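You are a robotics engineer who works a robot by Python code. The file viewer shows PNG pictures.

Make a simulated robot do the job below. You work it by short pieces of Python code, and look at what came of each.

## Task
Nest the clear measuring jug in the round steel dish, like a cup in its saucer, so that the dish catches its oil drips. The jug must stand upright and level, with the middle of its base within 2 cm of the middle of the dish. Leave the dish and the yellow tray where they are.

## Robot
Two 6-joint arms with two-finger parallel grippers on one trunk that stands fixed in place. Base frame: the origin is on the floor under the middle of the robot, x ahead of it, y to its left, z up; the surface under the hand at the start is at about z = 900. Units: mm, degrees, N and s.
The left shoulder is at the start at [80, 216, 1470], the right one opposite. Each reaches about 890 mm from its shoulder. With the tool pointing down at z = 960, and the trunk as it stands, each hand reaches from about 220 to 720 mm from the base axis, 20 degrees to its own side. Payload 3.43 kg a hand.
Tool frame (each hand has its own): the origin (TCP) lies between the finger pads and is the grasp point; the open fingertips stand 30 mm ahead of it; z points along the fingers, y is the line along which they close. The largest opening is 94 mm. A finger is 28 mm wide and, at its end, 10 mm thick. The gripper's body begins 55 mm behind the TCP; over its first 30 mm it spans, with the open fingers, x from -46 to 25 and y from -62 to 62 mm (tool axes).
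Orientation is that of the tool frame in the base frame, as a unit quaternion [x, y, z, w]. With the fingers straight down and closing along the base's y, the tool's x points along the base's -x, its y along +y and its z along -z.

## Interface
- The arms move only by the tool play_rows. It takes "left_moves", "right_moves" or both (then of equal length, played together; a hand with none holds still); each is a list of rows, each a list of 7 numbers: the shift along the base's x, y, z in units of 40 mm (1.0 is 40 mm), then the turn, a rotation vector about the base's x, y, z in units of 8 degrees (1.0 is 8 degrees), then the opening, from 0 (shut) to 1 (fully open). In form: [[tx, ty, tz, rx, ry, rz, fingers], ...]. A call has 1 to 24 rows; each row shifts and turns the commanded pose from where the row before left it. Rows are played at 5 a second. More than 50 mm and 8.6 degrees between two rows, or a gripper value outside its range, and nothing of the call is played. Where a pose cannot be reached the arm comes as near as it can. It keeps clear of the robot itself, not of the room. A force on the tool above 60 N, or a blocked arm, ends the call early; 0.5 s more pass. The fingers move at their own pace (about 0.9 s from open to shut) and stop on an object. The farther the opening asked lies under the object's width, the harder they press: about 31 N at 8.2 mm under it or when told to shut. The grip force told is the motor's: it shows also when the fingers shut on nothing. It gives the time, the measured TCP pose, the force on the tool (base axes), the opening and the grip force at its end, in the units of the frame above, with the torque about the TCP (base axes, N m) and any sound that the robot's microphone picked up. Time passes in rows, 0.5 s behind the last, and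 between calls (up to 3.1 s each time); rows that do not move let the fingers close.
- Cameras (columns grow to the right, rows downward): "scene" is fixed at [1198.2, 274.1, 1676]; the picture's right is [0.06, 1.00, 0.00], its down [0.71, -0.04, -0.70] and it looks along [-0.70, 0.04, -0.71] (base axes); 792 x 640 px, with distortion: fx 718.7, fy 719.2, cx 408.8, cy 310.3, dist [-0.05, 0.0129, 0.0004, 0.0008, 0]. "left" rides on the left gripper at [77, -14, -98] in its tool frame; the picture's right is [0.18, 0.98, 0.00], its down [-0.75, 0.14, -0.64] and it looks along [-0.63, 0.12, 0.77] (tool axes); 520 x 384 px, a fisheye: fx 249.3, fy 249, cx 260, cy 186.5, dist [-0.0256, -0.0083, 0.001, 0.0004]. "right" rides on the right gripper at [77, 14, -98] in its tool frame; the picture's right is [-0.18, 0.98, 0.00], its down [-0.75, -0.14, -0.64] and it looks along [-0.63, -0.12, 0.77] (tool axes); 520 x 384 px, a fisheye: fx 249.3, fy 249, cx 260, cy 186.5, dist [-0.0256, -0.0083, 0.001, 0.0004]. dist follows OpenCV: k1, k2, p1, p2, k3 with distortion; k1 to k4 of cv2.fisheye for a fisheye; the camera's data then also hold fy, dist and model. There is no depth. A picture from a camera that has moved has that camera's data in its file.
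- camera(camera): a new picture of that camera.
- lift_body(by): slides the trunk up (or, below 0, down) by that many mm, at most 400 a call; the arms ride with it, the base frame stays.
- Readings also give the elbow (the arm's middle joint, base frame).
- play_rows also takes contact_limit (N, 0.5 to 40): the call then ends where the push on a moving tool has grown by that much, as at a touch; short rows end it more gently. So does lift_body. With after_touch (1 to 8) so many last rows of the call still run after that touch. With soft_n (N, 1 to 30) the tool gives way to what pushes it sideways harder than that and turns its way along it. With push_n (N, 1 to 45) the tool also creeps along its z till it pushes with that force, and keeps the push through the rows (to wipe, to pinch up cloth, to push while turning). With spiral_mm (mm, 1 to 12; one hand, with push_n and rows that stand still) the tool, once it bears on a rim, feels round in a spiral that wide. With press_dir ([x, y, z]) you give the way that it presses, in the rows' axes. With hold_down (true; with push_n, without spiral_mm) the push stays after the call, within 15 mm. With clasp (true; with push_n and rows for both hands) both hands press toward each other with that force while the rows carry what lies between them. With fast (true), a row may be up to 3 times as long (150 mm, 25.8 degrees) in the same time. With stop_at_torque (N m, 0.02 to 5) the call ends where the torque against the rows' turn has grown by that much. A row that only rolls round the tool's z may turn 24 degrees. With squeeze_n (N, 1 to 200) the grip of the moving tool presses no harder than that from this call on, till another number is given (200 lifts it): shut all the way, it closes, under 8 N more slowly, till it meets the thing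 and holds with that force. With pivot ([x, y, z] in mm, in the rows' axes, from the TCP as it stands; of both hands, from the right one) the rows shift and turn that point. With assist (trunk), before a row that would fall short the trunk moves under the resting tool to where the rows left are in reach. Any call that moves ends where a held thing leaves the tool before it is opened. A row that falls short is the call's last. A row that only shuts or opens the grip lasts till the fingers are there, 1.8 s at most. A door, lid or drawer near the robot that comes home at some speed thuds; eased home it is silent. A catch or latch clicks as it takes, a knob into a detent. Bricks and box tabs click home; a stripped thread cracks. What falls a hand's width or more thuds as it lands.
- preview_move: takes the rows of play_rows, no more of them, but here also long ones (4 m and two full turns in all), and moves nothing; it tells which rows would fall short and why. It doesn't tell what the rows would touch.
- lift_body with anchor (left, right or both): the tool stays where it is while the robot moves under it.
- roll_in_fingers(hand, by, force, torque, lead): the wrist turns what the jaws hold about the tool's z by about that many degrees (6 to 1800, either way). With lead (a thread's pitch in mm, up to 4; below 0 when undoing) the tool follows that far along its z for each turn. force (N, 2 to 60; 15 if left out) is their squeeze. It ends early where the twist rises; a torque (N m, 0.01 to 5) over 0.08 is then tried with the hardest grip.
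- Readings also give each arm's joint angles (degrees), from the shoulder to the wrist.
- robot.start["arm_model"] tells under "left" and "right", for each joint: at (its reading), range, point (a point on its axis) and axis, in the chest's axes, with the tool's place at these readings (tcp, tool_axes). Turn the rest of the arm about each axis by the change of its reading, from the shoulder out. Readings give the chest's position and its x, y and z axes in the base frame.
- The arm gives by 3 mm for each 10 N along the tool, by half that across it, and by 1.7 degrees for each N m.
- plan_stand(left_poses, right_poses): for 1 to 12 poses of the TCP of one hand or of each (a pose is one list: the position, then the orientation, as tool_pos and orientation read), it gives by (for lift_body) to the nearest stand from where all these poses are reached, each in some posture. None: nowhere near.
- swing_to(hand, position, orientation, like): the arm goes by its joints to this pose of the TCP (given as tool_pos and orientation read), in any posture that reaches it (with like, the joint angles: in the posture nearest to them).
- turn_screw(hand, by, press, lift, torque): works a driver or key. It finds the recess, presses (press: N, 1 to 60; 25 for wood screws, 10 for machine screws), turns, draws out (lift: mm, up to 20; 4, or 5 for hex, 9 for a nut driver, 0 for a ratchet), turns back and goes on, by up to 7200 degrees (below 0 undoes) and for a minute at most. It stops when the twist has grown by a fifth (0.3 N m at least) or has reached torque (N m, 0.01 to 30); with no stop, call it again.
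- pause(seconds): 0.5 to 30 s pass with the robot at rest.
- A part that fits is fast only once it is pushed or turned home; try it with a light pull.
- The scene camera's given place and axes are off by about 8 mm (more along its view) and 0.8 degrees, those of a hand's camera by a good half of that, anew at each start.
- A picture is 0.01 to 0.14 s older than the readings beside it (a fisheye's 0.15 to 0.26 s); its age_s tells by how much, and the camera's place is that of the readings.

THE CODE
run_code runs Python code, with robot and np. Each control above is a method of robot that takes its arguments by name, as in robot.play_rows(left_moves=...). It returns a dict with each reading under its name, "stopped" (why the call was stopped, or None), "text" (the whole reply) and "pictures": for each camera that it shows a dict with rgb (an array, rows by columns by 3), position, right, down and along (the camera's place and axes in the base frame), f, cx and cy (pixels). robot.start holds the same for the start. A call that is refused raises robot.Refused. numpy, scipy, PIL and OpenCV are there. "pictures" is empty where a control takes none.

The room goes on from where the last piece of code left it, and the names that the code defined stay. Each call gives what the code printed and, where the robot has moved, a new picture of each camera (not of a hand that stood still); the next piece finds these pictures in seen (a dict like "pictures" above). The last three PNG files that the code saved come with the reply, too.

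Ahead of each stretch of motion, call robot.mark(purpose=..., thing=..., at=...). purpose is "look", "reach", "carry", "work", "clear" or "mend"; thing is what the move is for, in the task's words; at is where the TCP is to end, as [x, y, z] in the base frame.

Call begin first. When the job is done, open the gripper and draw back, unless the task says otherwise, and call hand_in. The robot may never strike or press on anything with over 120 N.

Request:
begin()

```text
The code runs in /workdir/runs/start0.
t: 0.0
left_tool_pos: [681.3, 215.3, 1153.7]
left_orientation: [-0.001, 1.0, 0.0, -0.001]
left_ft_force: [0.0, -0.9, 0.1]
left_ft_torque: [0.02, -0.04, 0.0]
left_opening: 94.0
left_grip_force: 0.1
left_joint angles: [0.0, 49.1, 0.0, 65.6, 0.0, -114.7, 0.0]
left_elbow: [378.6, 217.3, 1259.7]
right_tool_pos: [639.9, -17.6, 1144.9]
right_orientation: [0.0, 1.0, -0.001, 0.001]
right_ft_force: [-0.3, -0.8, 0.2]
right_ft_torque: [0.01, 0.0, 0.03]
right_opening: 94.1
right_grip_force: 0.0
right_joint angles: [-19.5, 46.7, 0.0, 68.5, 0.0, -115.2, 19.5]
right_elbow: [352.7, -119.7, 1247.0]
trunk travel left (down, up): [-801.0, 39.0]
chest position: [0.7, -1.1, 1469.4]
chest axes: [[1.0, 0.0004, -0.0003], [-0.0004, 1.0, -0.0001], [0.0003, 0.0001, 1.0]]
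at 0 s; pictures: scene, right, left
```

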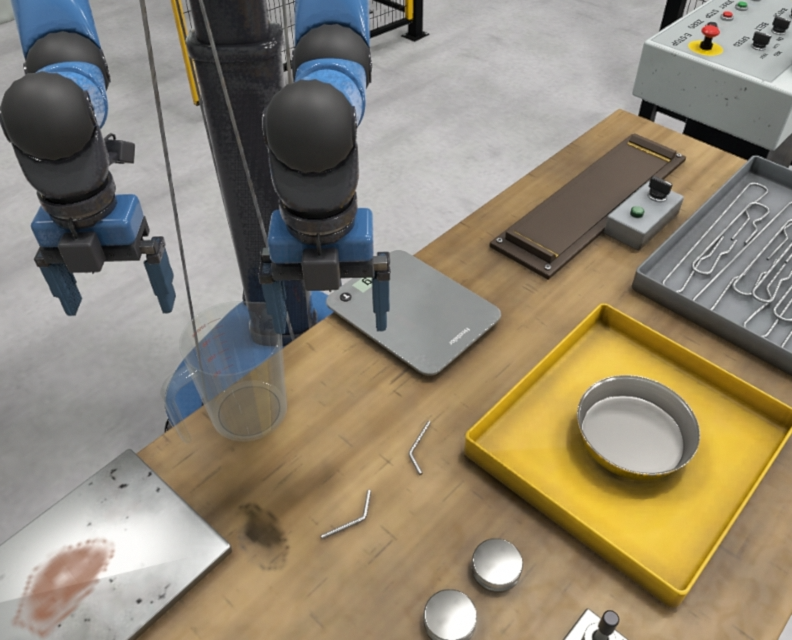

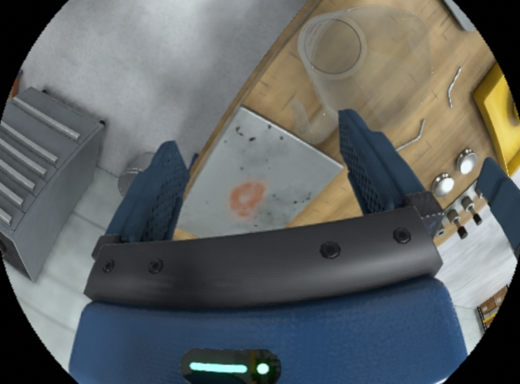

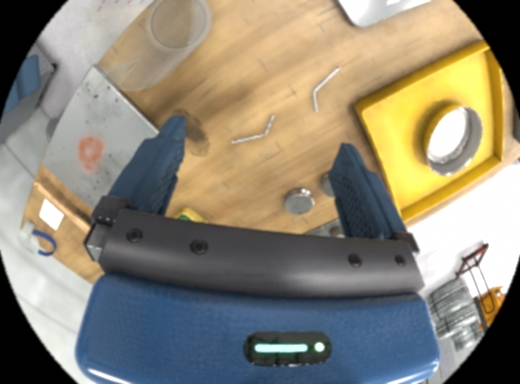

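```python
import cv2
from PIL import Image
print(robot.start.keys())
P=robot.start['pictures']
for k,v in P.items():
    print(k,{a:b for a,b in v.items() if a!='rgb'})
print(robot.start['arm_model'])
def crop(p,box,s,name):
    im=Image.fromarray(p['rgb']).crop(box)
    im=im.resize((int(im.width*s),int(im.height*s)),Image.BICUBIC); im.save(name)
crop(P['scene'],(140,270,330,470),5,'a.png')
crop(P['right'],(260,0,470,170),5,'b.png')
crop(P['left'],(70,0,260,120),5,'c.png')
```

```text
dict_keys(['stopped', 'text', 't', 'left_tool_pos', 'left_orientation', 'left_ft_force', 'left_ft_torque', 'left_opening', 'left_grip_force', 'left_joint angles', 'left_elbow', 'right_tool_pos', 'right_orientation', 'right_ft_force', 'right_ft_torque', 'right_opening', 'right_grip_force', 'right_joint angles', 'right_elbow', 'trunk travel left (down, up)', 'chest position', 'chest axes', 'pictures', 'arm_model'])
scene {'position': array([1198.2,  274.1, 1676. ]), 'right': array([0.0556, 0.9985, 0.    ]), 'down': array([ 0.7134, -0.0397, -0.6996]), 'along': array([-0.6986,  0.0389, -0.7145]), 'f': 718.7, 'cx': 408.8, 'cy': 310.3, 'fy': 719.2, 'dist': array([-0.05  ,  0.0129,  0.0004,  0.0008,  0.    ]), 'model': 'radial', 'age_s': 0.077}
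right {'position': array([ 561.9,   -2.8, 1241.7]), 'right': array([ 0.184 ,  0.9829, -0.001 ]), 'down': array([ 0.7531, -0.1404,  0.6428]), 'along': array([ 0.6317, -0.1189, -0.7661]), 'f': 249.3, 'cx': 260.0, 'cy': 186.5, 'fy': 249.0, 'dist': array([-0.0256, -0.0083,  0.001 ,  0.0004]), 'model': 'fisheye', 'age_s': 0.18}
left {'position': array([ 605.9,  201.9, 1252. ]), 'right': array([-1.861e-01,  9.825e-01,  3.000e-04]), 'down': array([0.7543, 0.1427, 0.6409]), 'along': array([ 0.6296,  0.1195, -0.7677]), 'f': 249.3, 'cx': 260.0, 'cy': 186.5, 'fy': 249.0, 'dist': array([-0.0256, -0.0083,  0.001 ,  0.0004]), 'model': 'fisheye', 'age_s': 0.184}
{'left': {'at': [0.01, 49.08, 0.0, 65.63, 0.01, -114.71, 0.03], 'range': [[-107.0, 107.0], [-66.0, 124.0], [0.0, 0.0], [2.0, 147.0], [-164.0, 164.0], [-115.0, 115.0], [-172.0, 172.0]], 'point': [[79.5, 215.6, 102.1], [79.5, 215.6, 0.2], [161.7, 215.6, -70.9], [377.7, 215.6, -209.1], [485.4, 215.6, -200.2], [681.6, 215.7, -109.9], [681.6, 215.6, -179.9]], 'axis': [[-0.0003, -0.0001, 1.0], [0.0001, -1.0, 0.0], [0.0, 0.0, 0.0], [0.0001, -1.0, 0.0], [-0.9083, -0.0001, -0.4183], [0.0001, -1.0, 0.0002], [-0.0003, 0.0002, 1.0]], 'slides': [False, False, False, False, False, False, False], 'tcp': [681.6, 215.6, -314.9], 'tool_axes': [[-1.0, -0.0006, -0.0003], [-0.0006, 1.0, -0.0002], [0.0003, -0.0002, -1.0]]}, 'right': {'at': [-19.53, 46.74, 0.0, 68.53, 0.0, -115.16, 19.52], 'range': [[-107.0, 107.0], [-66.0, 124.0], [0.0, 0.0], [2.0, 147.0], [-164.0, 164.0], [-115.0, 115.0], [-172.0, 172.0]], 'point': [[79.5, -215.7, 102.1], [79.5, -215.7, 0.2], [154.1, -189.2, -74.3], [352.2, -119.0, -221.1], [453.7, -83.0, -211.2], [637.7, -17.7, -119.0], [637.9, -17.6, -189.0]], 'axis': [[0.0003, 0.0001, -1.0], [0.3343, -0.9425, 0.0001], [0.0, 0.0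, 0.0], [0.3343, -0.9425, 0.0001], [0.8522, 0.3023, 0.4271], [0.3343, -0.9425, 0.0001], [0.0019, 0.0006, -1.0]], 'slides': [False, False, False, False, False, False, False], 'tcp': [638.1, -17.6, -324.0], 'tool_axes': [[-1.0, -0.0003, -0.0019], [-0.0003, 1.0, 0.0006], [0.0019, 0.0006, -1.0]]}}
at 0 s; pictures: a.png, b.png, c.png
```

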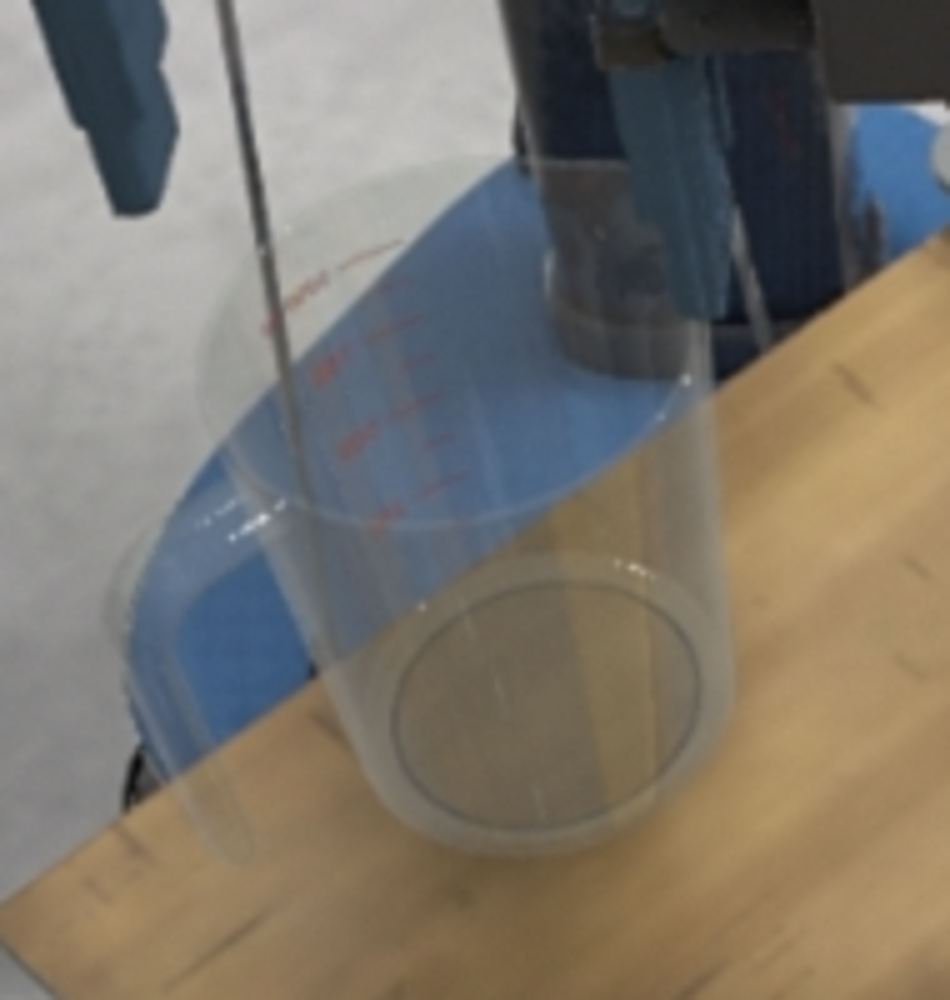

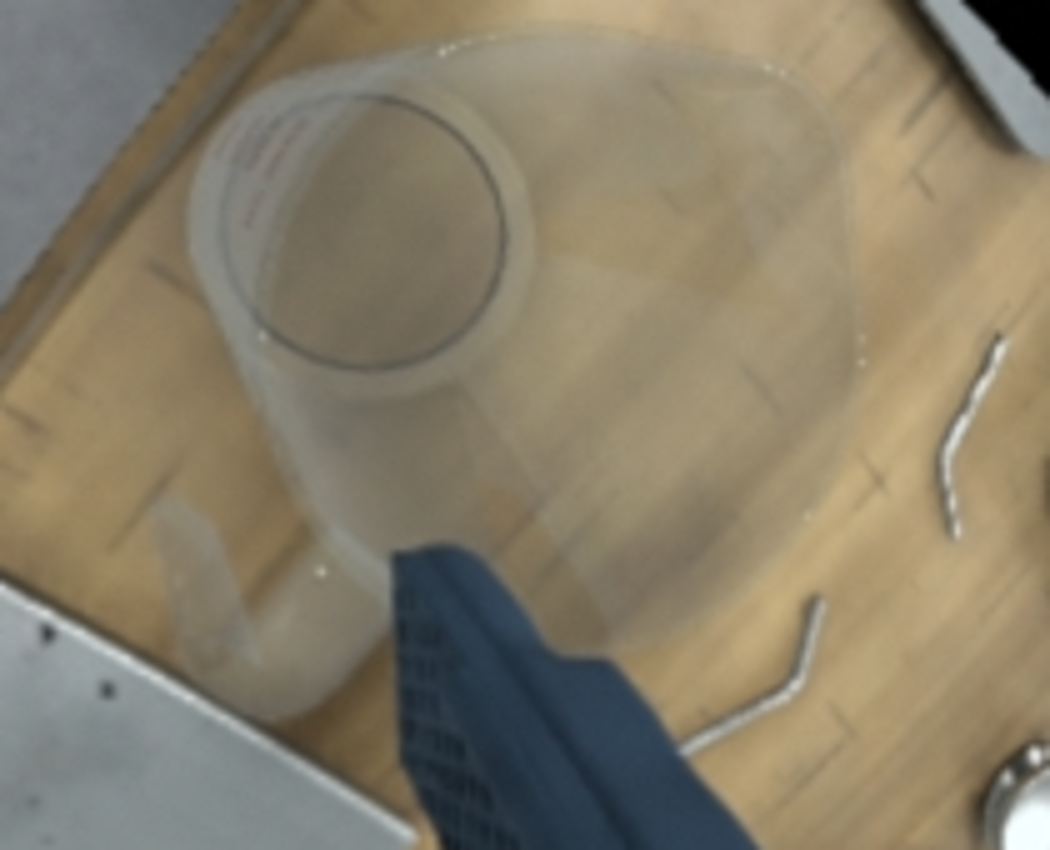

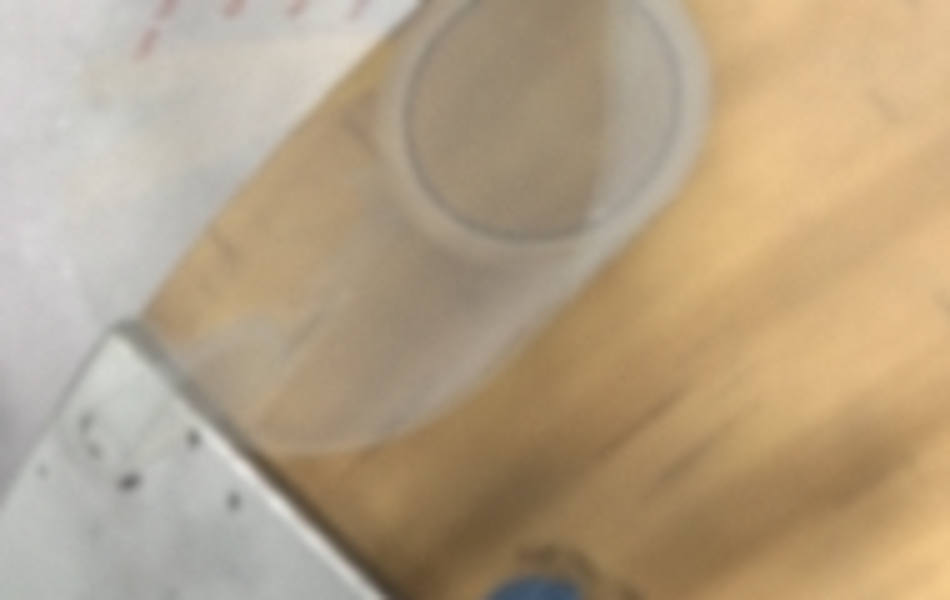

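```python
def Kmat(p): return np.array([[p['f'],0,p['cx']],[0,p['fy'],p['cy']],[0,0,1.]])
def Rm(p): return np.array([p['right'],p['down'],p['along']])
def ray(p,uv):
    uv=np.array(uv,float).reshape(-1,1,2)
    if p['model']=='fisheye': n=cv2.fisheye.undistortPoints(uv,Kmat(p),np.array(p['dist'],float))
    else: n=cv2.undistortPoints(uv,Kmat(p),np.array(p['dist'],float))
    n=n.reshape(-1,2); d=np.c_[n,np.ones(len(n))]@Rm(p)
    return d/np.linalg.norm(d,axis=1,keepdims=True)
def onz(p,uv,z):
    d=ray(p,uv); o=np.array(p['position'])
    return o+d*((z-o[2])/d[:,2:3])
def proj(p,X):
    X=np.array(X,float).reshape(-1,3); c=(X-p['position'])@Rm(p).T
    if p['model']=='fisheye':
        r=np.hypot(c[:,0],c[:,1]); th=np.arctan2(r,c[:,2]); k=p['dist']
        td=th*(1+k[0]*th**2+k[1]*th**4+k[2]*th**6+k[3]*th**8)
        return np.c_[p['f']*td*c[:,0]/r+p['cx'],p['fy']*td*c[:,1]/r+p['cy']]
    return cv2.projectPoints(c,np.zeros(3),np.zeros(3),Kmat(p),np.array(p['dist'],float))[0].reshape(-1,2)
def tri(obs):
    A=np.zeros((3,3));b=np.zeros(3)
    L=[]
    for p,uv in obs:
        d=ray(p,uv)[0];M=np.eye(3)-np.outer(d,d);A+=M;b+=M@p['position'];L.append((M,p['position']))
    X=np.linalg.solve(A,b)
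    return X.round(1),[round(float(np.linalg.norm(M@(X-o))),1) for M,o in L]
S,Rr,Lf=P['scene'],P['right'],P['left']
crop(S,(450,280,792,620),3,'a.png')
crop(Lf,(340,20,520,240),5,'b.png')
crop(Rr,(0,0,520,384),2.5,'c.png')
print(tri([(S,(140+546/5-.5,270+706/5-.5)),(Rr,(260+365/5-.5,232/5-.5)),(Lf,(70+543/5-.5,105/5-.5))]))
```

```text
(array([619.4,  90.5, 901. ]), [4.3, 4.8, 5.2])
at 0 s; pictures: a.png, b.png, c.png
```

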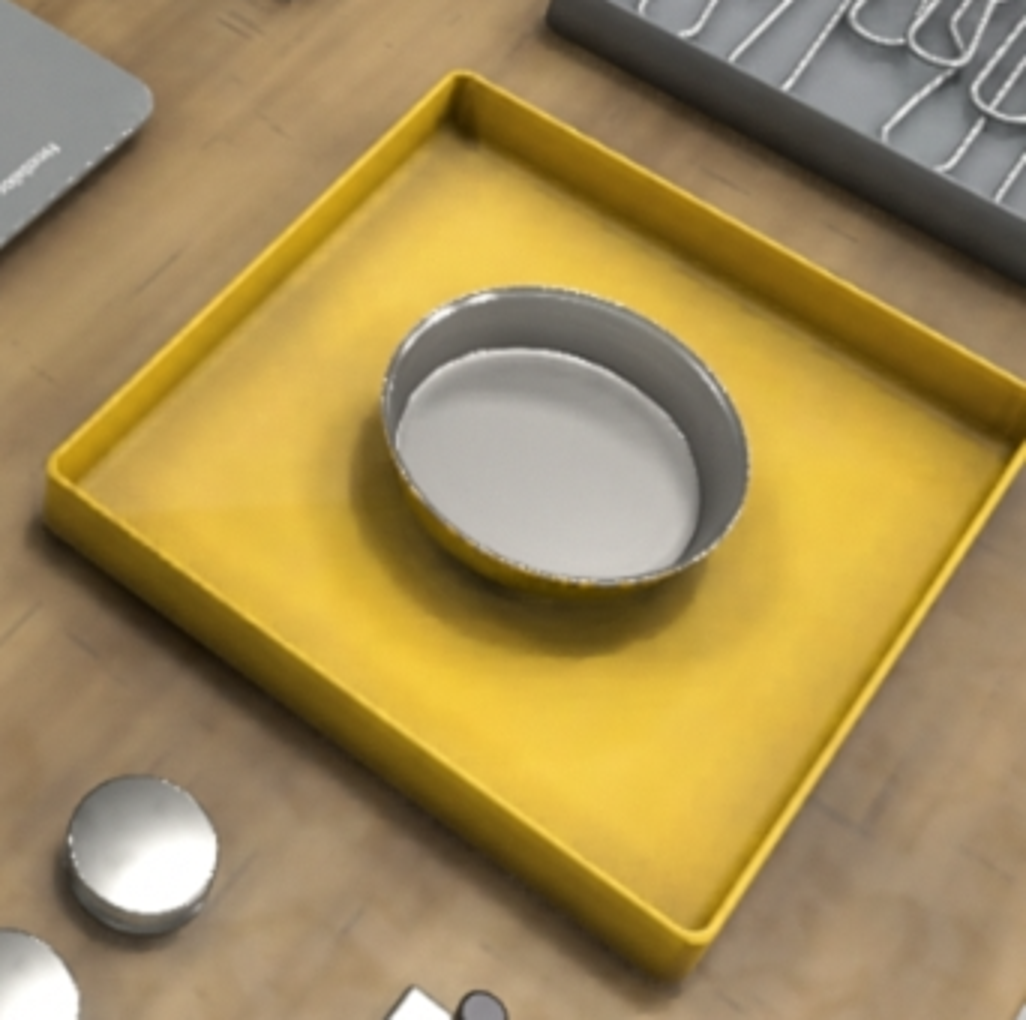

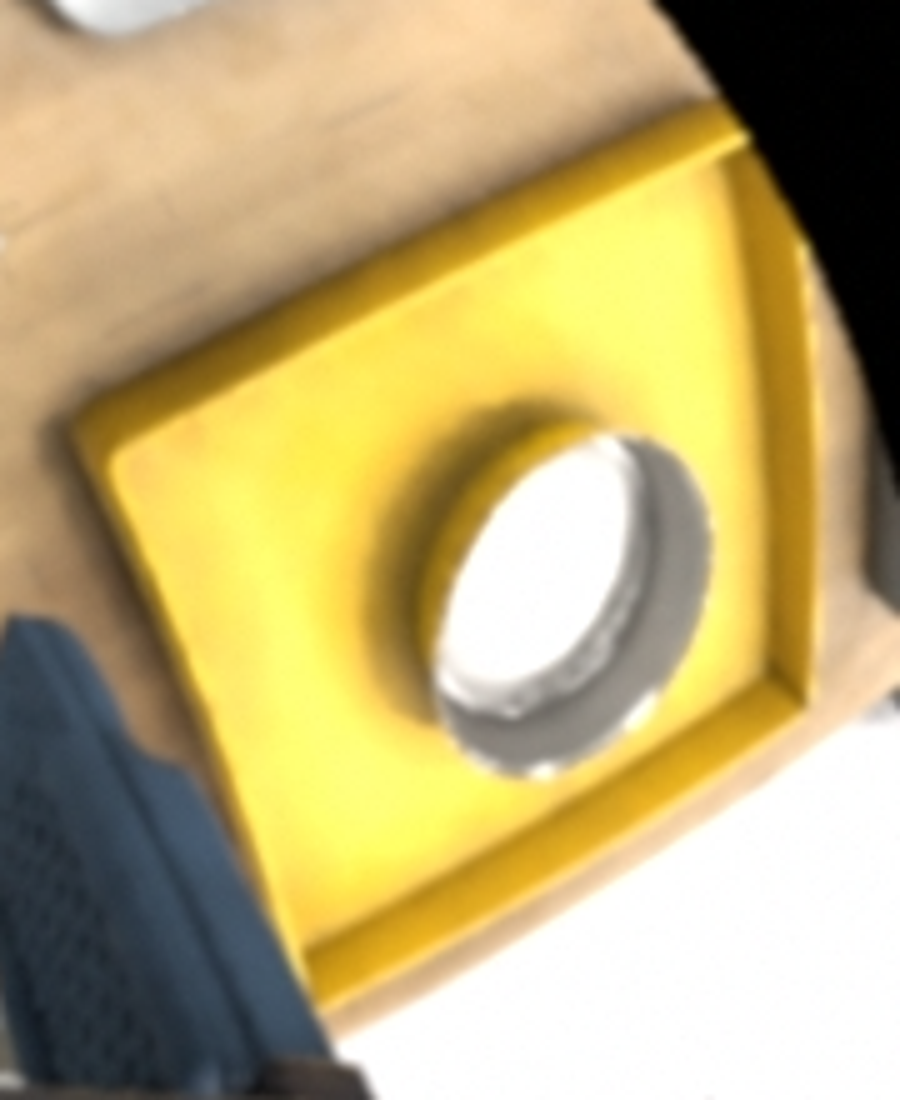

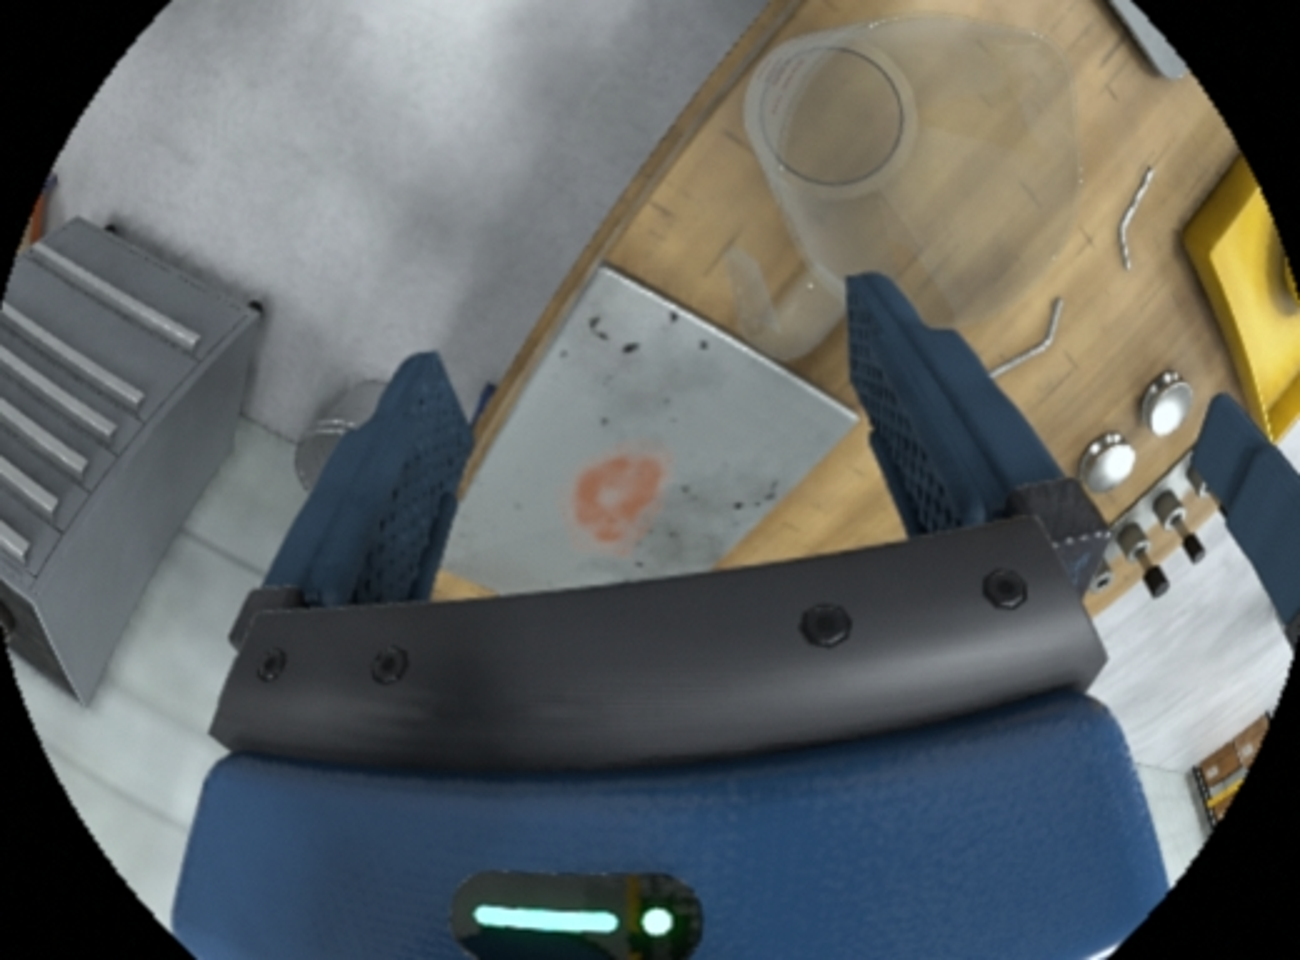

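```python
from PIL import ImageDraw
def cropg(p,box,s,name,step=10,marks=None,enh=False):
    a=p['rgb']
    im=Image.fromarray(a).crop(box)
    if enh:
        g=np.array(im).astype(float); m=cv2.GaussianBlur(g,(0,0),8); g=np.clip(128+(m-128)*0.5+(cv2.GaussianBlur(g,(0,0),0.6)-m)*3.5,0,255); im=Image.fromarray(g.astype(np.uint8))
    im=im.resize((int(im.width*s),int(im.height*s)),Image.BICUBIC)
    d=ImageDraw.Draw(im)
    if marks is not None:
        for col,pts in marks:
            for u,v in pts:
                x=(u+.5-box[0])*s;y=(v+.5-box[1])*s
                d.ellipse((x-1.5,y-1.5,x+1.5,y+1.5),fill=col)
    im.save(name)
cropg(S,(110,400,540,640),3,'a.png')
cropg(Rr,(220,40,500,220),4,'b.png')
cropg(Lf,(70,40,400,230),4,'c.png')
```

```text
at 0 s; pictures: a.png, b.png, c.png
```

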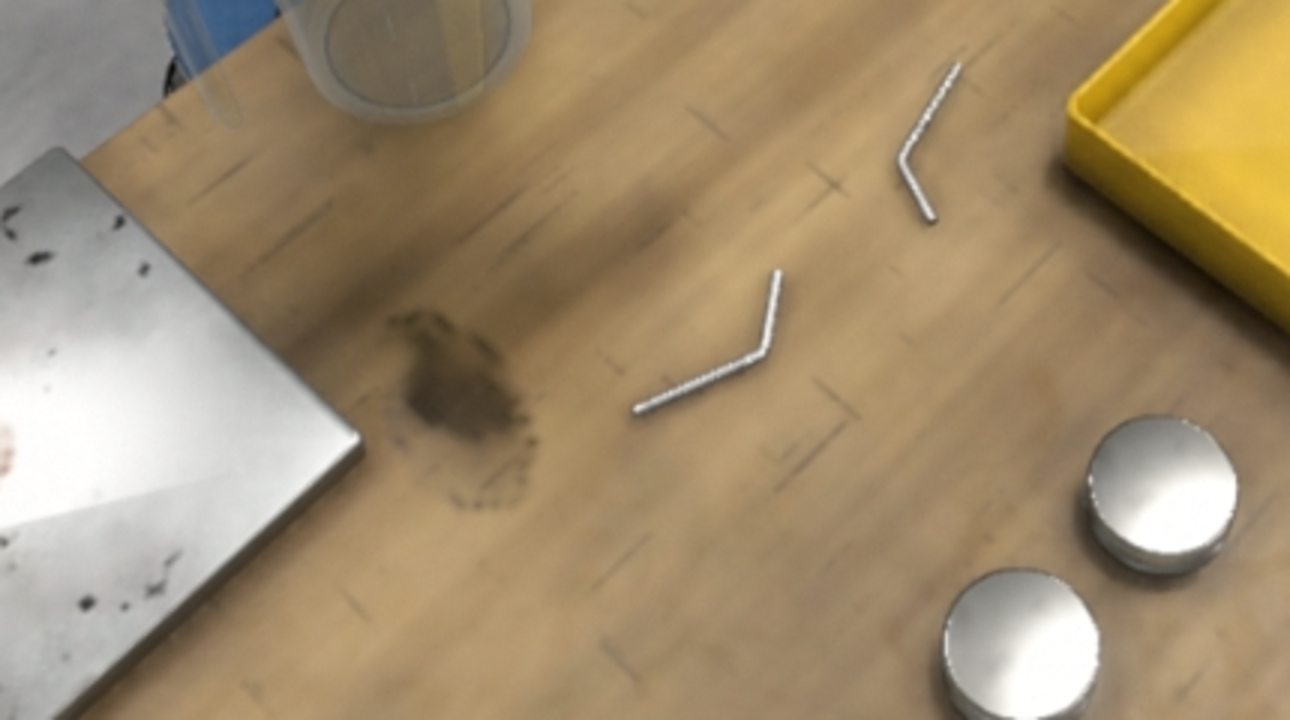

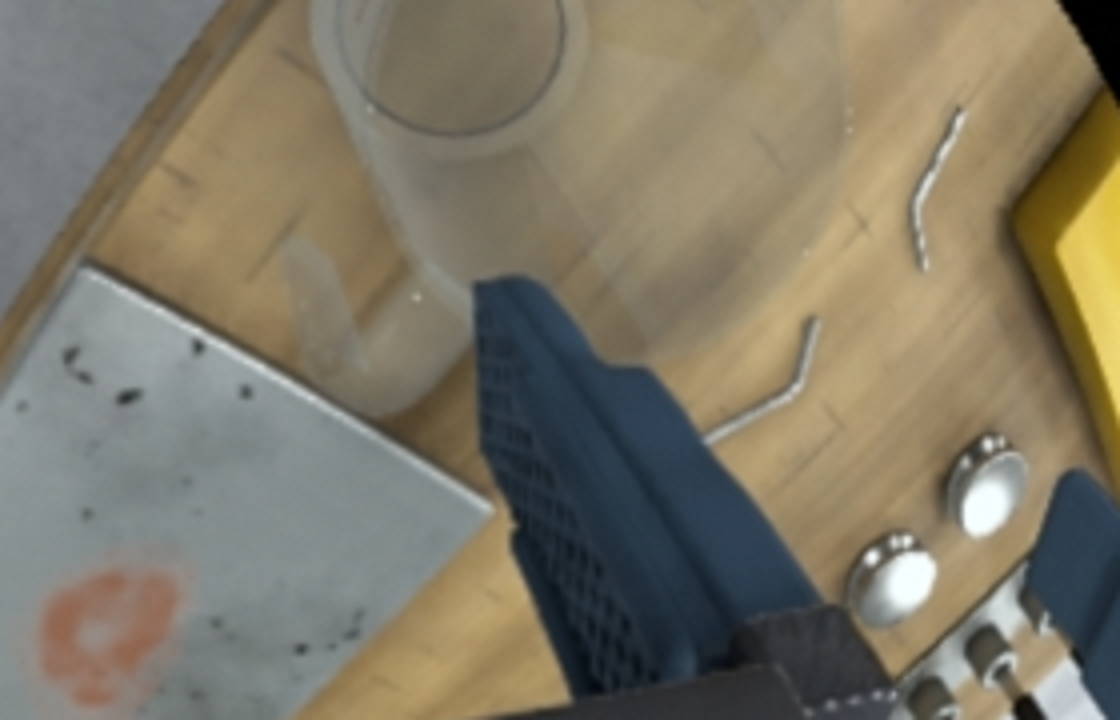

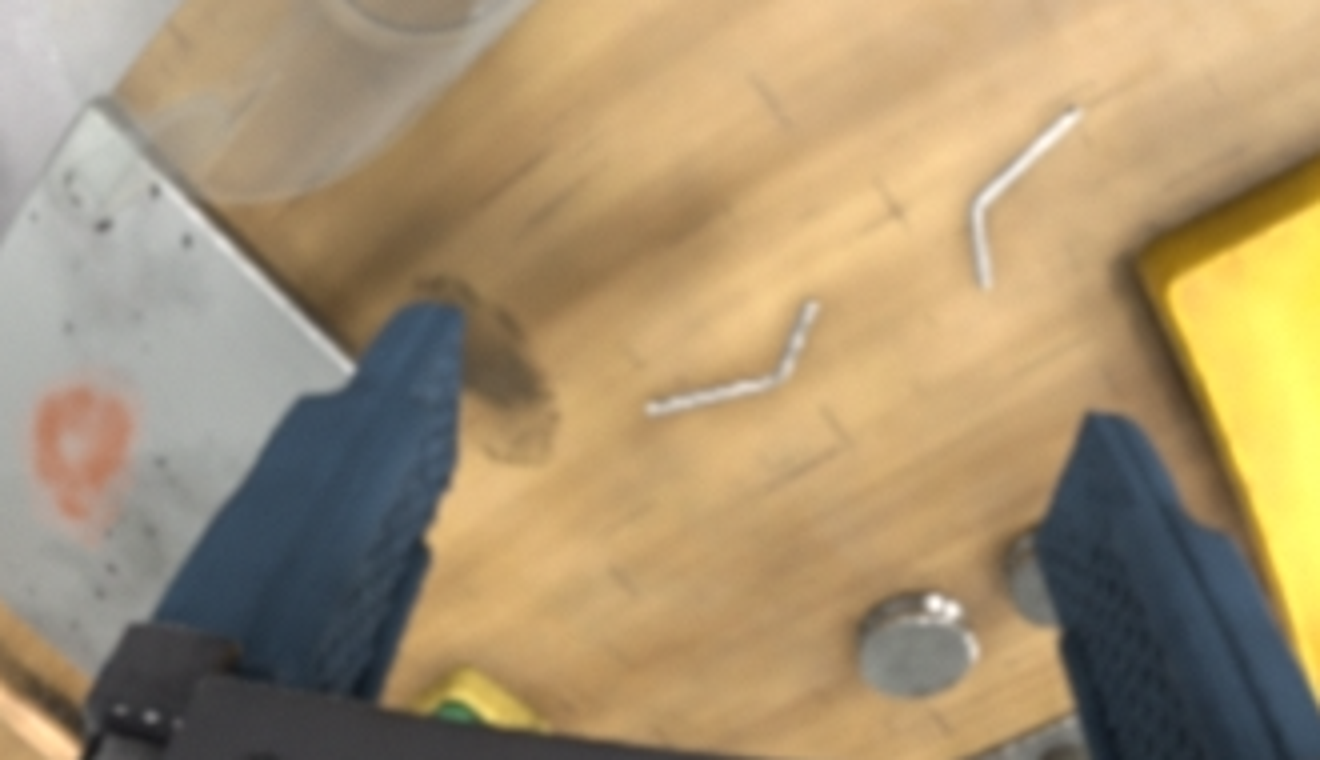

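```python
from scipy.spatial.transform import Rotation as Ro
st=robot.start
def T(r,h): return np.array(r[h+'_tool_pos']),Ro.from_quat(r[h+'_orientation']).as_matrix()
def tips(r,h,w=7):
    p,R=T(r,h);o=r[h+'_opening']/2
    return np.array([p+R@[sx*w,sy*(o+t),30] for sy in(-1,1) for sx in(-1,1) for t in (0,10)])
cropg(S,(20,220,410,350),3.5,'a.png',marks=[('red',proj(S,tips(st,'left'))),('red',proj(S,tips(st,'right')))])
cropg(Rr,(130,90,400,200),5,'b.png',marks=[('red',proj(Rr,tips(st,'right'))),('red',proj(Rr,tips(st,'left')))])
cropg(Lf,(130,90,400,200),5,'c.png',marks=[('red',proj(Lf,tips(st,'left')))])
```

```text
at 0 s; pictures: a.png, b.png, c.png
```

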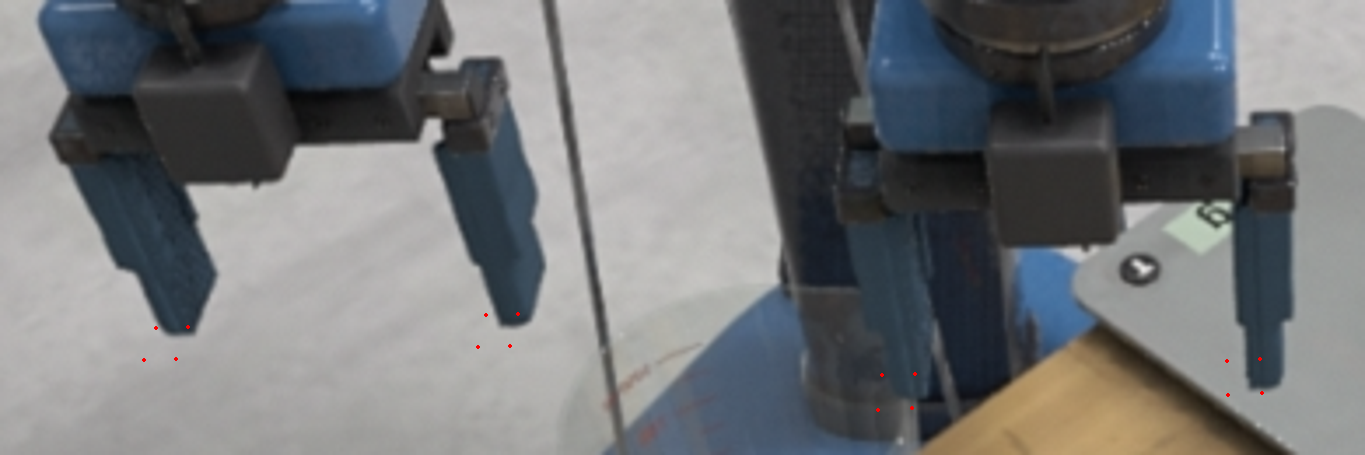

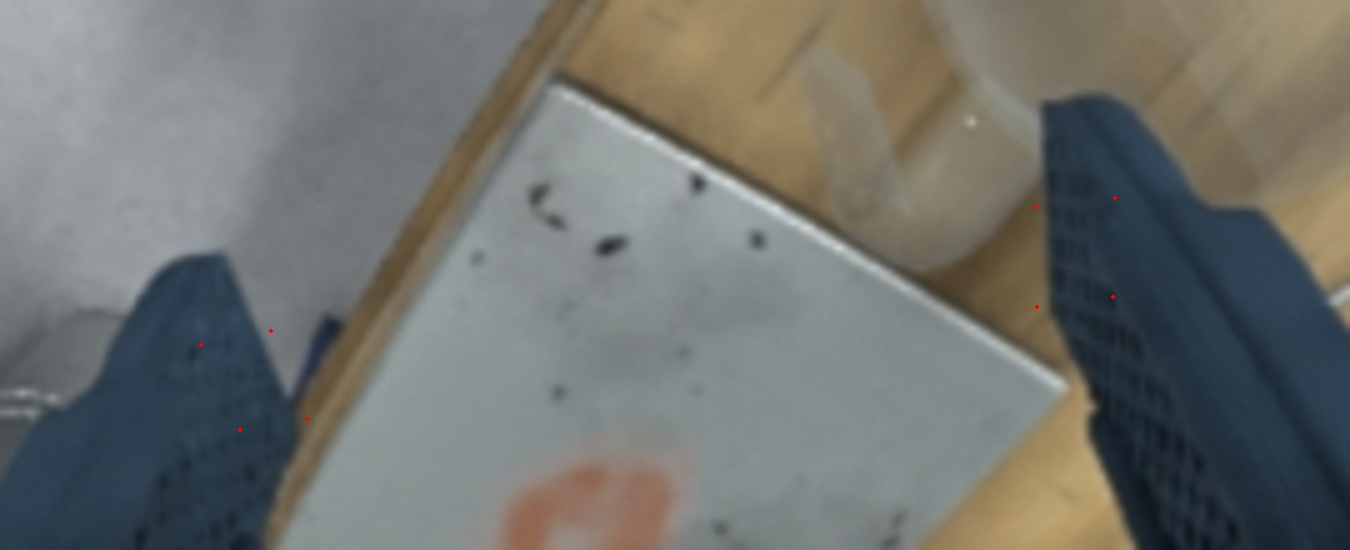

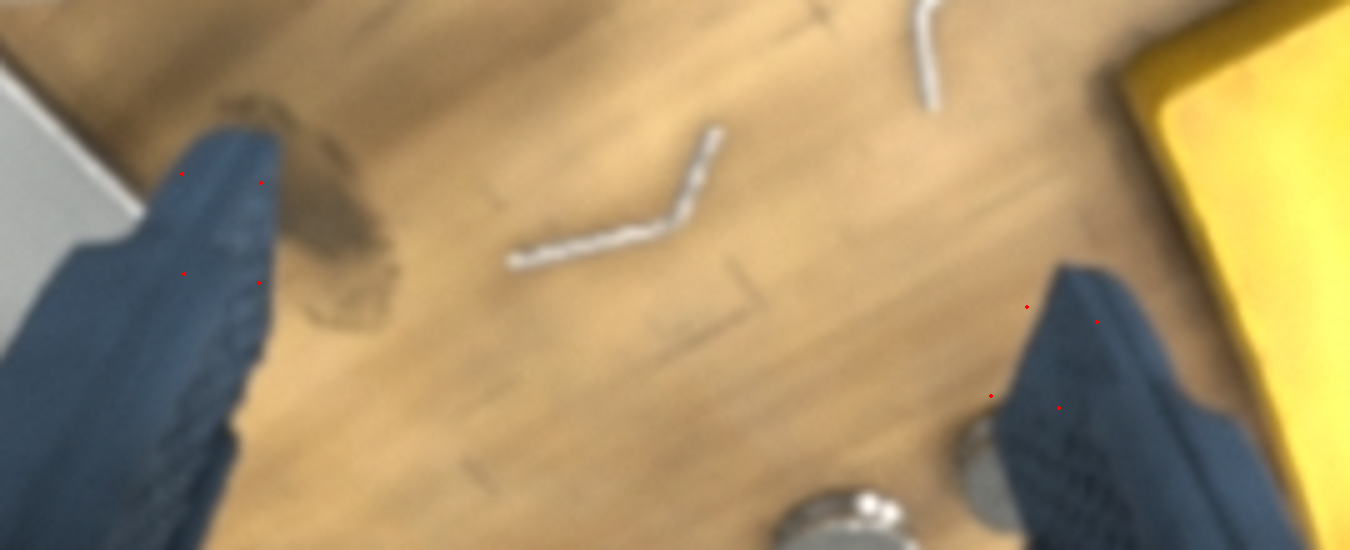

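```python
from scipy.optimize import least_squares
def U(box,s): return lambda x,y:(box[0]+x/s-.5,box[1]+y/s-.5)
s1=U((110,400),3); r1=U((220,40),4); l1=U((70,40),4)
s2=U((450,280),3); l2=U((340,20),5)
s3=U((20,220),3.5); r3=U((130,90),5); l3=U((130,90),5)
sj=U((140,270),5); rj=U((260,0),5); lj=U((70,0),5)
LM={
'w1a':dict(scene=s1(958,65),right=r1(961,110),left=l1(1078,110)),
'w1b':dict(scene=s1(902,160),right=r1(917,205),left=l1(978,208)),
'w1c':dict(scene=s1(933,220),right=r1(925,268),left=l1(987,287)),
'w2a':dict(scene=s1(778,272),right=r1(815,319),left=l1(813,304)),
'w2b':dict(scene=s1(764,352),right=r1(798,392),left=l1(781,379)),
'w2c':dict(scene=s1(635,410),left=l1(648,410)),
'x':dict(scene=s1(834,184),right=r1(861,222),left=l1(897,209)),
'sp1':dict(scene=s1(39,258),right=r1(128,397),left=l1(103,225)),
'sp2':dict(scene=s1(119,222),right=r1(198,347),left=l1(154,190)),
'sp3':dict(scene=s1(144,269),right=r1(246,392),left=l1(187,241)),
'sp4':dict(scene=s1(87,603),right=r1(301,649)),
'pc':dict(scene=s1(360,437),right=r1(494,510)),
'k1':dict(scene=s1(1022,645),left=l1(917,660),right=r1(900,588)),
'tr1':dict(scene=s2(53,468),left=l2(112,460),right=r1(1057,250)),
'tr2':dict(scene=s2(703,940),left=l2(318,1008)),
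'jb':dict(scene=sj(546,706),right=rj(365,232),left=lj(543,105)),
}
def tp(h,v): p,R=T(st,h); return p+R@np.array(v,float)
FX=[('right',tp('right',[14,47,30]),r3(1045,103),1.5),('right',tp('right',[-14,47,30]),r3(1052,315),2.5),
('right',tp('right',[14,-47,30]),r3(226,254),1.5),('right',tp('right',[-14,-47,30]),r3(297,430),2.5),
('left',tp('left',[14,-47,30]),l3(279,135),1.5),('left',tp('left',[14,47,30]),l3(1060,266),1.5),
('scene',tp('right',[-14,-52,30]),s3(180,334),1.5),('scene',tp('right',[-14,52,30]),s3(515,325),1.5),
('scene',tp('left',[-14,52,30]),s3(1265,388),1.5),('scene',tp('left',[-14,-52,30]),s3(912,398),1.5)]
for c,X,uv,_ in FX: print(c,proj(P[c],X).round(1),np.round(uv,1))
def adj(p,x):
    q=dict(p); R=Rm(p); d=Ro.from_rotvec(np.radians(x[3:6])).as_matrix()
    q['position']=p['position']+x[:3]@R; R2=d@R; q['right'],q['down'],q['along']=R2
    return q
cams=['scene','right','left']; names=list(LM)
X0=np.array([tri([(P[c],uv) for c,uv in LM[n].items()])[0] for n in names])
def res(x,fx=True):
    C={c:adj(P[c],x[6*i:6*i+6]) for i,c in enumerate(cams)}; X=x[18:].reshape(-1,3); r=[]
    for n,Xi in zip(names,X):
        for c,uv in LM[n].items(): r+=list((proj(C[c],Xi)[0]-uv)/0.5)
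    if fx:
        for c,Xi,uv,s in FX: r+=list((proj(C[c],Xi)[0]-uv)/s)
    r+=list(x[0:6]/[5,5,8,.5,.5,.5])+list(x[6:12]/[3,3,4,.3,.3,.3])+list(x[12:18]/[3,3,4,.3,.3,.3])
    return np.array(r)
for fx in (False,True):
    sol=least_squares(res,np.r_[np.zeros(18),X0.ravel()],args=(fx,),loss='soft_l1')
    print(sol.cost,sol.x[:18].reshape(3,6).round(2))
    for n,X in zip(names,sol.x[18:].reshape(-1,3)): print(n,X.round(1))
CX={c:sol.x[6*i:6*i+6] for i,c in enumerate(cams)}
C={c:adj(P[c],CX[c]) for c in cams}
for c,X,uv,_ in FX: print(c,(proj(C[c],X)-uv).round(1))
```

```text
right [[336.2 120.3]] [338.5 110.1]
right [[337.  160.1]] [339.9 152.5]
right [[179.9 146.3]] [174.7 140.3]
right [[194.6 181.4]] [188.9 175.5]
left [[182.1 115.4]] [185.3 116.5]
left [[338.8 141.5]] [341.5 142.7]
scene [[ 63.4 326.9]] [ 70.9 314.9]
scene [[159.4 323.2]] [166.6 312.4]
scene [[375.3 337.1]] [380.9 330.4]
scene [[274.8 341.3]] [280.1 333.2]
11.964182628620629 [[ 1.33  0.05 -0.9   0.3   0.47  0.86]
 [ 0.76  0.43  3.02  0.08  0.17 -0.24]
 [-0.69 -0.82 -3.81 -0.21  0.01 -0.06]]
w1a [649.3 326.6 898.5]
w1b [696.8 300.5 898.8]
w1c [727.  312.1 899.7]
w2a [749.1 248.  899.9]
w2b [784.6 242.6 900.6]
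w2c [807.3 192.5 900. ]
x [705.6 271.4 895.3]
sp1 [740.8 -49.3 911.9]
sp2 [725.  -20.2 912.1]
sp3 [746.9  -5.6 911.9]
sp4 [8.824e+02 6.000e-01 9.124e+02]
pc [820.4  90.3 910.5]
k1 [908.6 333.8 915.2]
tr1 [698.2 369.6 934.8]
tr2 [903.9 580.6 933.3]
jb [620.9  87.4 894.1]
14.448000257889298 [[ 0.52  0.93  0.03  0.44  0.51  0.97]
 [ 0.91  3.19  7.2   0.    0.08 -0.17]
 [-1.83 -0.34 -0.88 -0.02  0.02  0.06]]
w1a [652.7 325.2 898.2]
w1b [700.  299.2 898.5]
w1c [730.1 310.9 899.4]
w2a [752.3 247.  899.7]
w2b [787.6 241.7 900.3]
w2c [810.4 191.8 900. ]
x [708.9 270.3 895.1]
sp1 [744.5 -49.3 911.6]
sp2 [728.7 -20.4 911.8]
sp3 [750.5  -5.8 911.6]
sp4 [8.855e+02 5.000e-01 9.120e+02]
pc [823.5  89.9 910.2]
k1 [911.1 332.9 915.3]
tr1 [701.1 368.1 934.3]
tr2 [905.8 579.  933.3]
jb [624.8  86.7 893.7]
right [[-0.4  1.1]]
right [[-0.7  0.9]]
right [[ 0.4 -0.9]]
right [[1.8 0.9]]
left [[ 0.4 -0.3]]
left [[-0.2 -0.1]]
scene [[-0.5 -0.2]]
scene [[-0.8  0.3]]
scene [[-0.1 -0.2]]
scene [[ 0.4 -0.5]]
at 0 s; pictures: none, as the robot has not moved
```

```python
def circ(c,r,n=72):
    a=np.linspace(0,2*np.pi,n,endpoint=False); return np.c_[c[0]+r*np.cos(a),c[1]+r*np.sin(a),np.full(n,c[2])]
def fitc(obs,x0,z=None):
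    def f(x):
        r=[];zz=x[2] if z is None else z
        for p,uv in obs:
            X=onz(p,uv,zz); r+=list(np.hypot(X[:,0]-x[0],X[:,1]-x[1])-x[3])
        if z is not None: r.append(x[2]-z)
        return np.array(r)
    s=least_squares(f,x0); return s.x.round(1),np.sqrt(np.mean(s.fun**2)).round(2)
def M(f,L): return [f(*a) for a in L]
ring=[(C['scene'],M(sj,[(392,720),(430,635),(500,592),(570,581),(660,610),(700,685),(670,765),(600,817),(530,830),(440,800)])),
(C['right'],M(rj,[(365,95),(450,122),(505,235),(470,325),(365,371),(270,335),(225,220),(280,120)])),
(C['left'],M(lj,[(407,120),(440,200),(530,241),(620,210),(680,105),(660,20),(440,25)]))]
print('ring',fitc(ring,[620,90,900,35]))
rim=[(C['scene'],M(sj,[(198,380),(225,290),(290,222),(400,172),(500,158),(230,455),(300,505),(420,527),(540,500),(630,450),(690,385)])),
(C['right'],M(rj,[(862,350),(845,450),(805,525),(720,610),(640,650),(330,530),(275,430),(262,335),(275,225),(330,125),(445,50),(560,25)])),
(C['left'],M(lj,[(310,455),(400,432),(240,440),(110,330),(85,290)]))]
print('rim',fitc(rim[:2],[620,90,1030,55]),fitc(rim,[620,90,1030,55]))
dish=[(C['scene'],M(s2,[(384,400),(405,345),(460,300),(540,287),(620,305),(700,362),(748,460),(730,525),(670,572),(595,582),(520,567),(440,515),(398,460)])),
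(C['left'],M(l2,[(435,680),(445,600),(490,510),(550,455),(620,432),(680,460),(712,550),(690,650),(640,720),(540,776),(470,755)]))]
print('dish',fitc(dish,[700,510,940,65]))
fl=[(C['scene'],M(s2,[(398,435),(420,385),(470,353),(530,348),(600,368),(665,415),(699,490),(688,550)]))]
for z in (900,903,906): print('floor',fitc(fl,[700,510,z,55],z))
cropg(S,(140,270,330,470),5,'a.png',enh=True)
cropg(Rr,(260,0,470,170),5,'b.png',enh=True)
cropg(Lf,(40,0,260,120),5,'c.png',enh=True)
```

```text
ring (array([625. ,  87.1, 896.4,  40.9]), np.float64(0.72))
rim (array([ 624.6,   87.8, 1042.1,   59. ]), np.float64(0.67)) (array([ 624.2,   88.2, 1041.7,   59.1]), np.float64(0.96))
dish (array([691.6, 582.8, 939.4,  74.7]), np.float64(1.05))
floor (array([685.6, 586.2, 900. ,  64.7]), np.float64(0.47))
floor (array([687.6, 584.9, 903. ,  64.5]), np.float64(0.47))
floor (array([689.6, 583.7, 906. ,  64.2]), np.float64(0.46))
at 0 s; pictures: a.png, b.png, c.png
```

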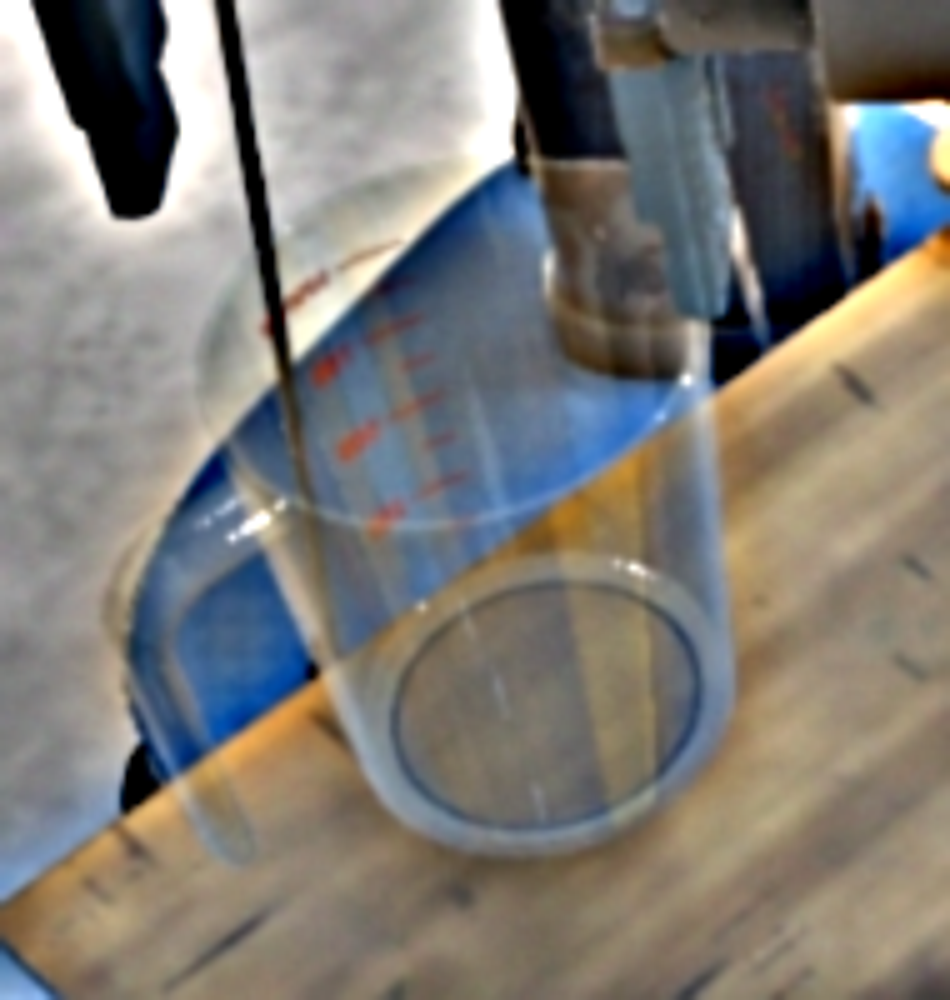

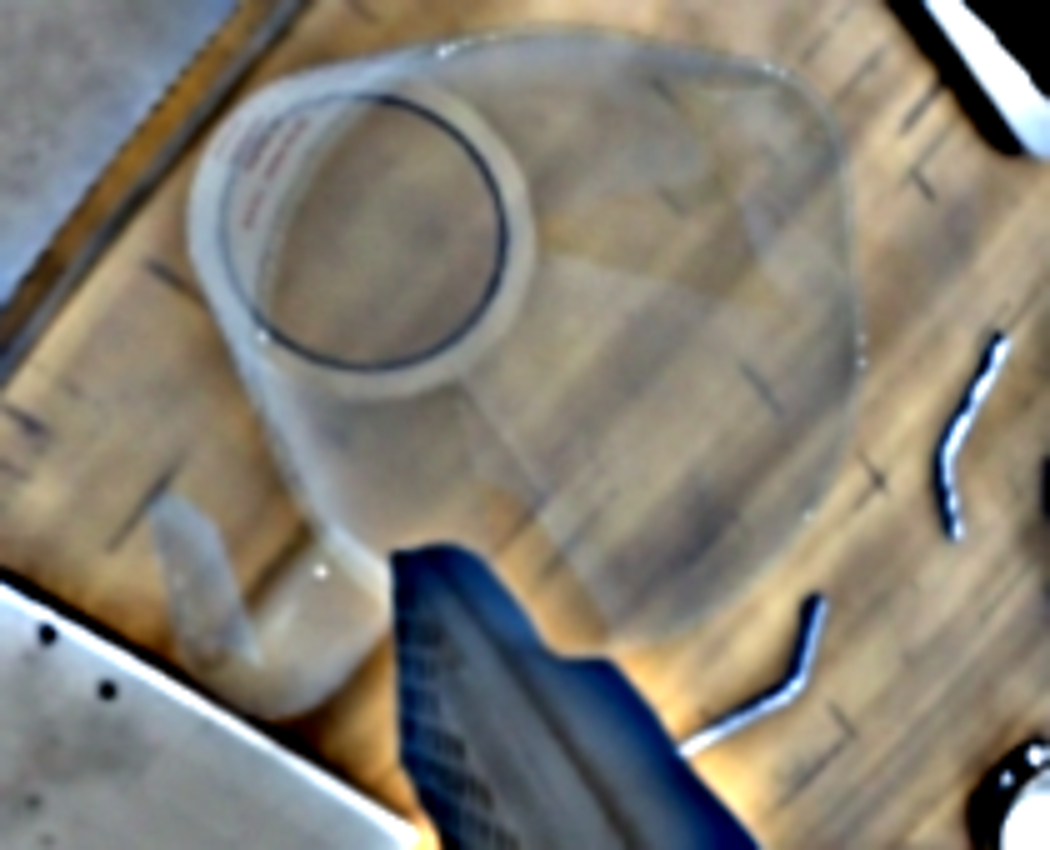

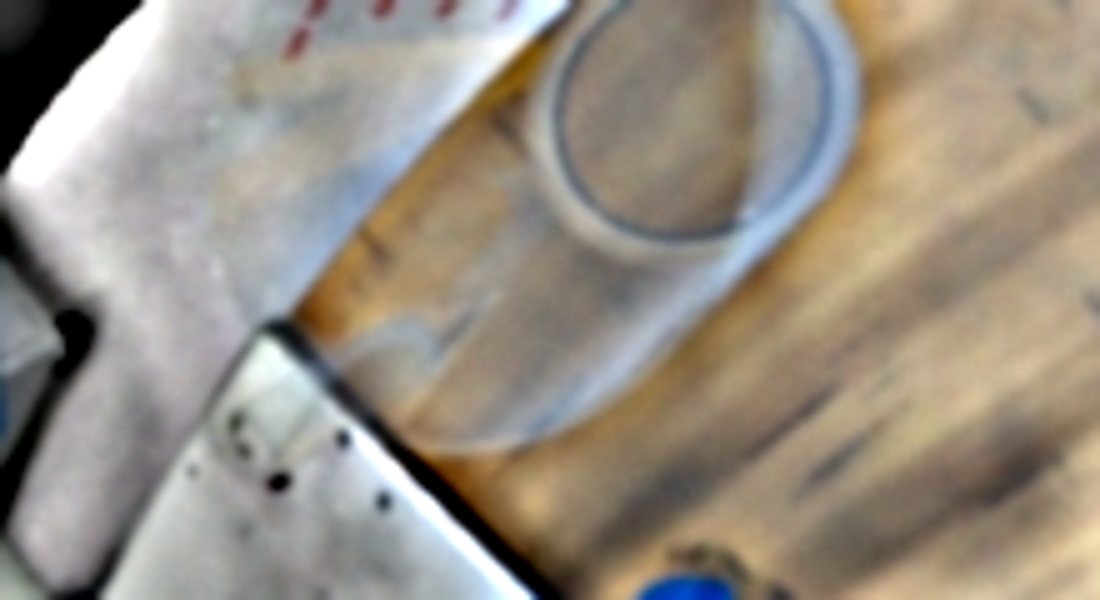

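```python
J=np.array([624.7,87.5,897.])
lk=U((40,0),5)
print('tip',tri([(C['scene'],sj(235,855)),(C['right'],rj(168,505))]))
print('spout',onz(C['right'],rj(810,85),1042))
print('toproot',onz(C['right'],rj(345,570),1035),onz(C['scene'],sj(250,500),1035))
print('corner',tri([(C['scene'],sj(125,590)),(C['right'],rj(250,695))]))
cropg(S,(150,350,220,455),10,'a.png')
cropg(Rr,(275,85,355,155),12,'b.png')
cropg(Lf,(70,45,160,115),12,'c.png')
```

```text
tip (array([689.8,  19.8, 922.7]), [1.3, 1.3])
spout [[ 572.00744513  134.98213488 1042.        ]]
toproot [[ 664.00018618   41.20104103 1035.        ]] [[ 668.27502915   45.38091845 1035.        ]]
corner (array([ 690.2,   21. , 1031. ]), [1.1, 1.1])
at 0 s; pictures: a.png, b.png, c.png
```

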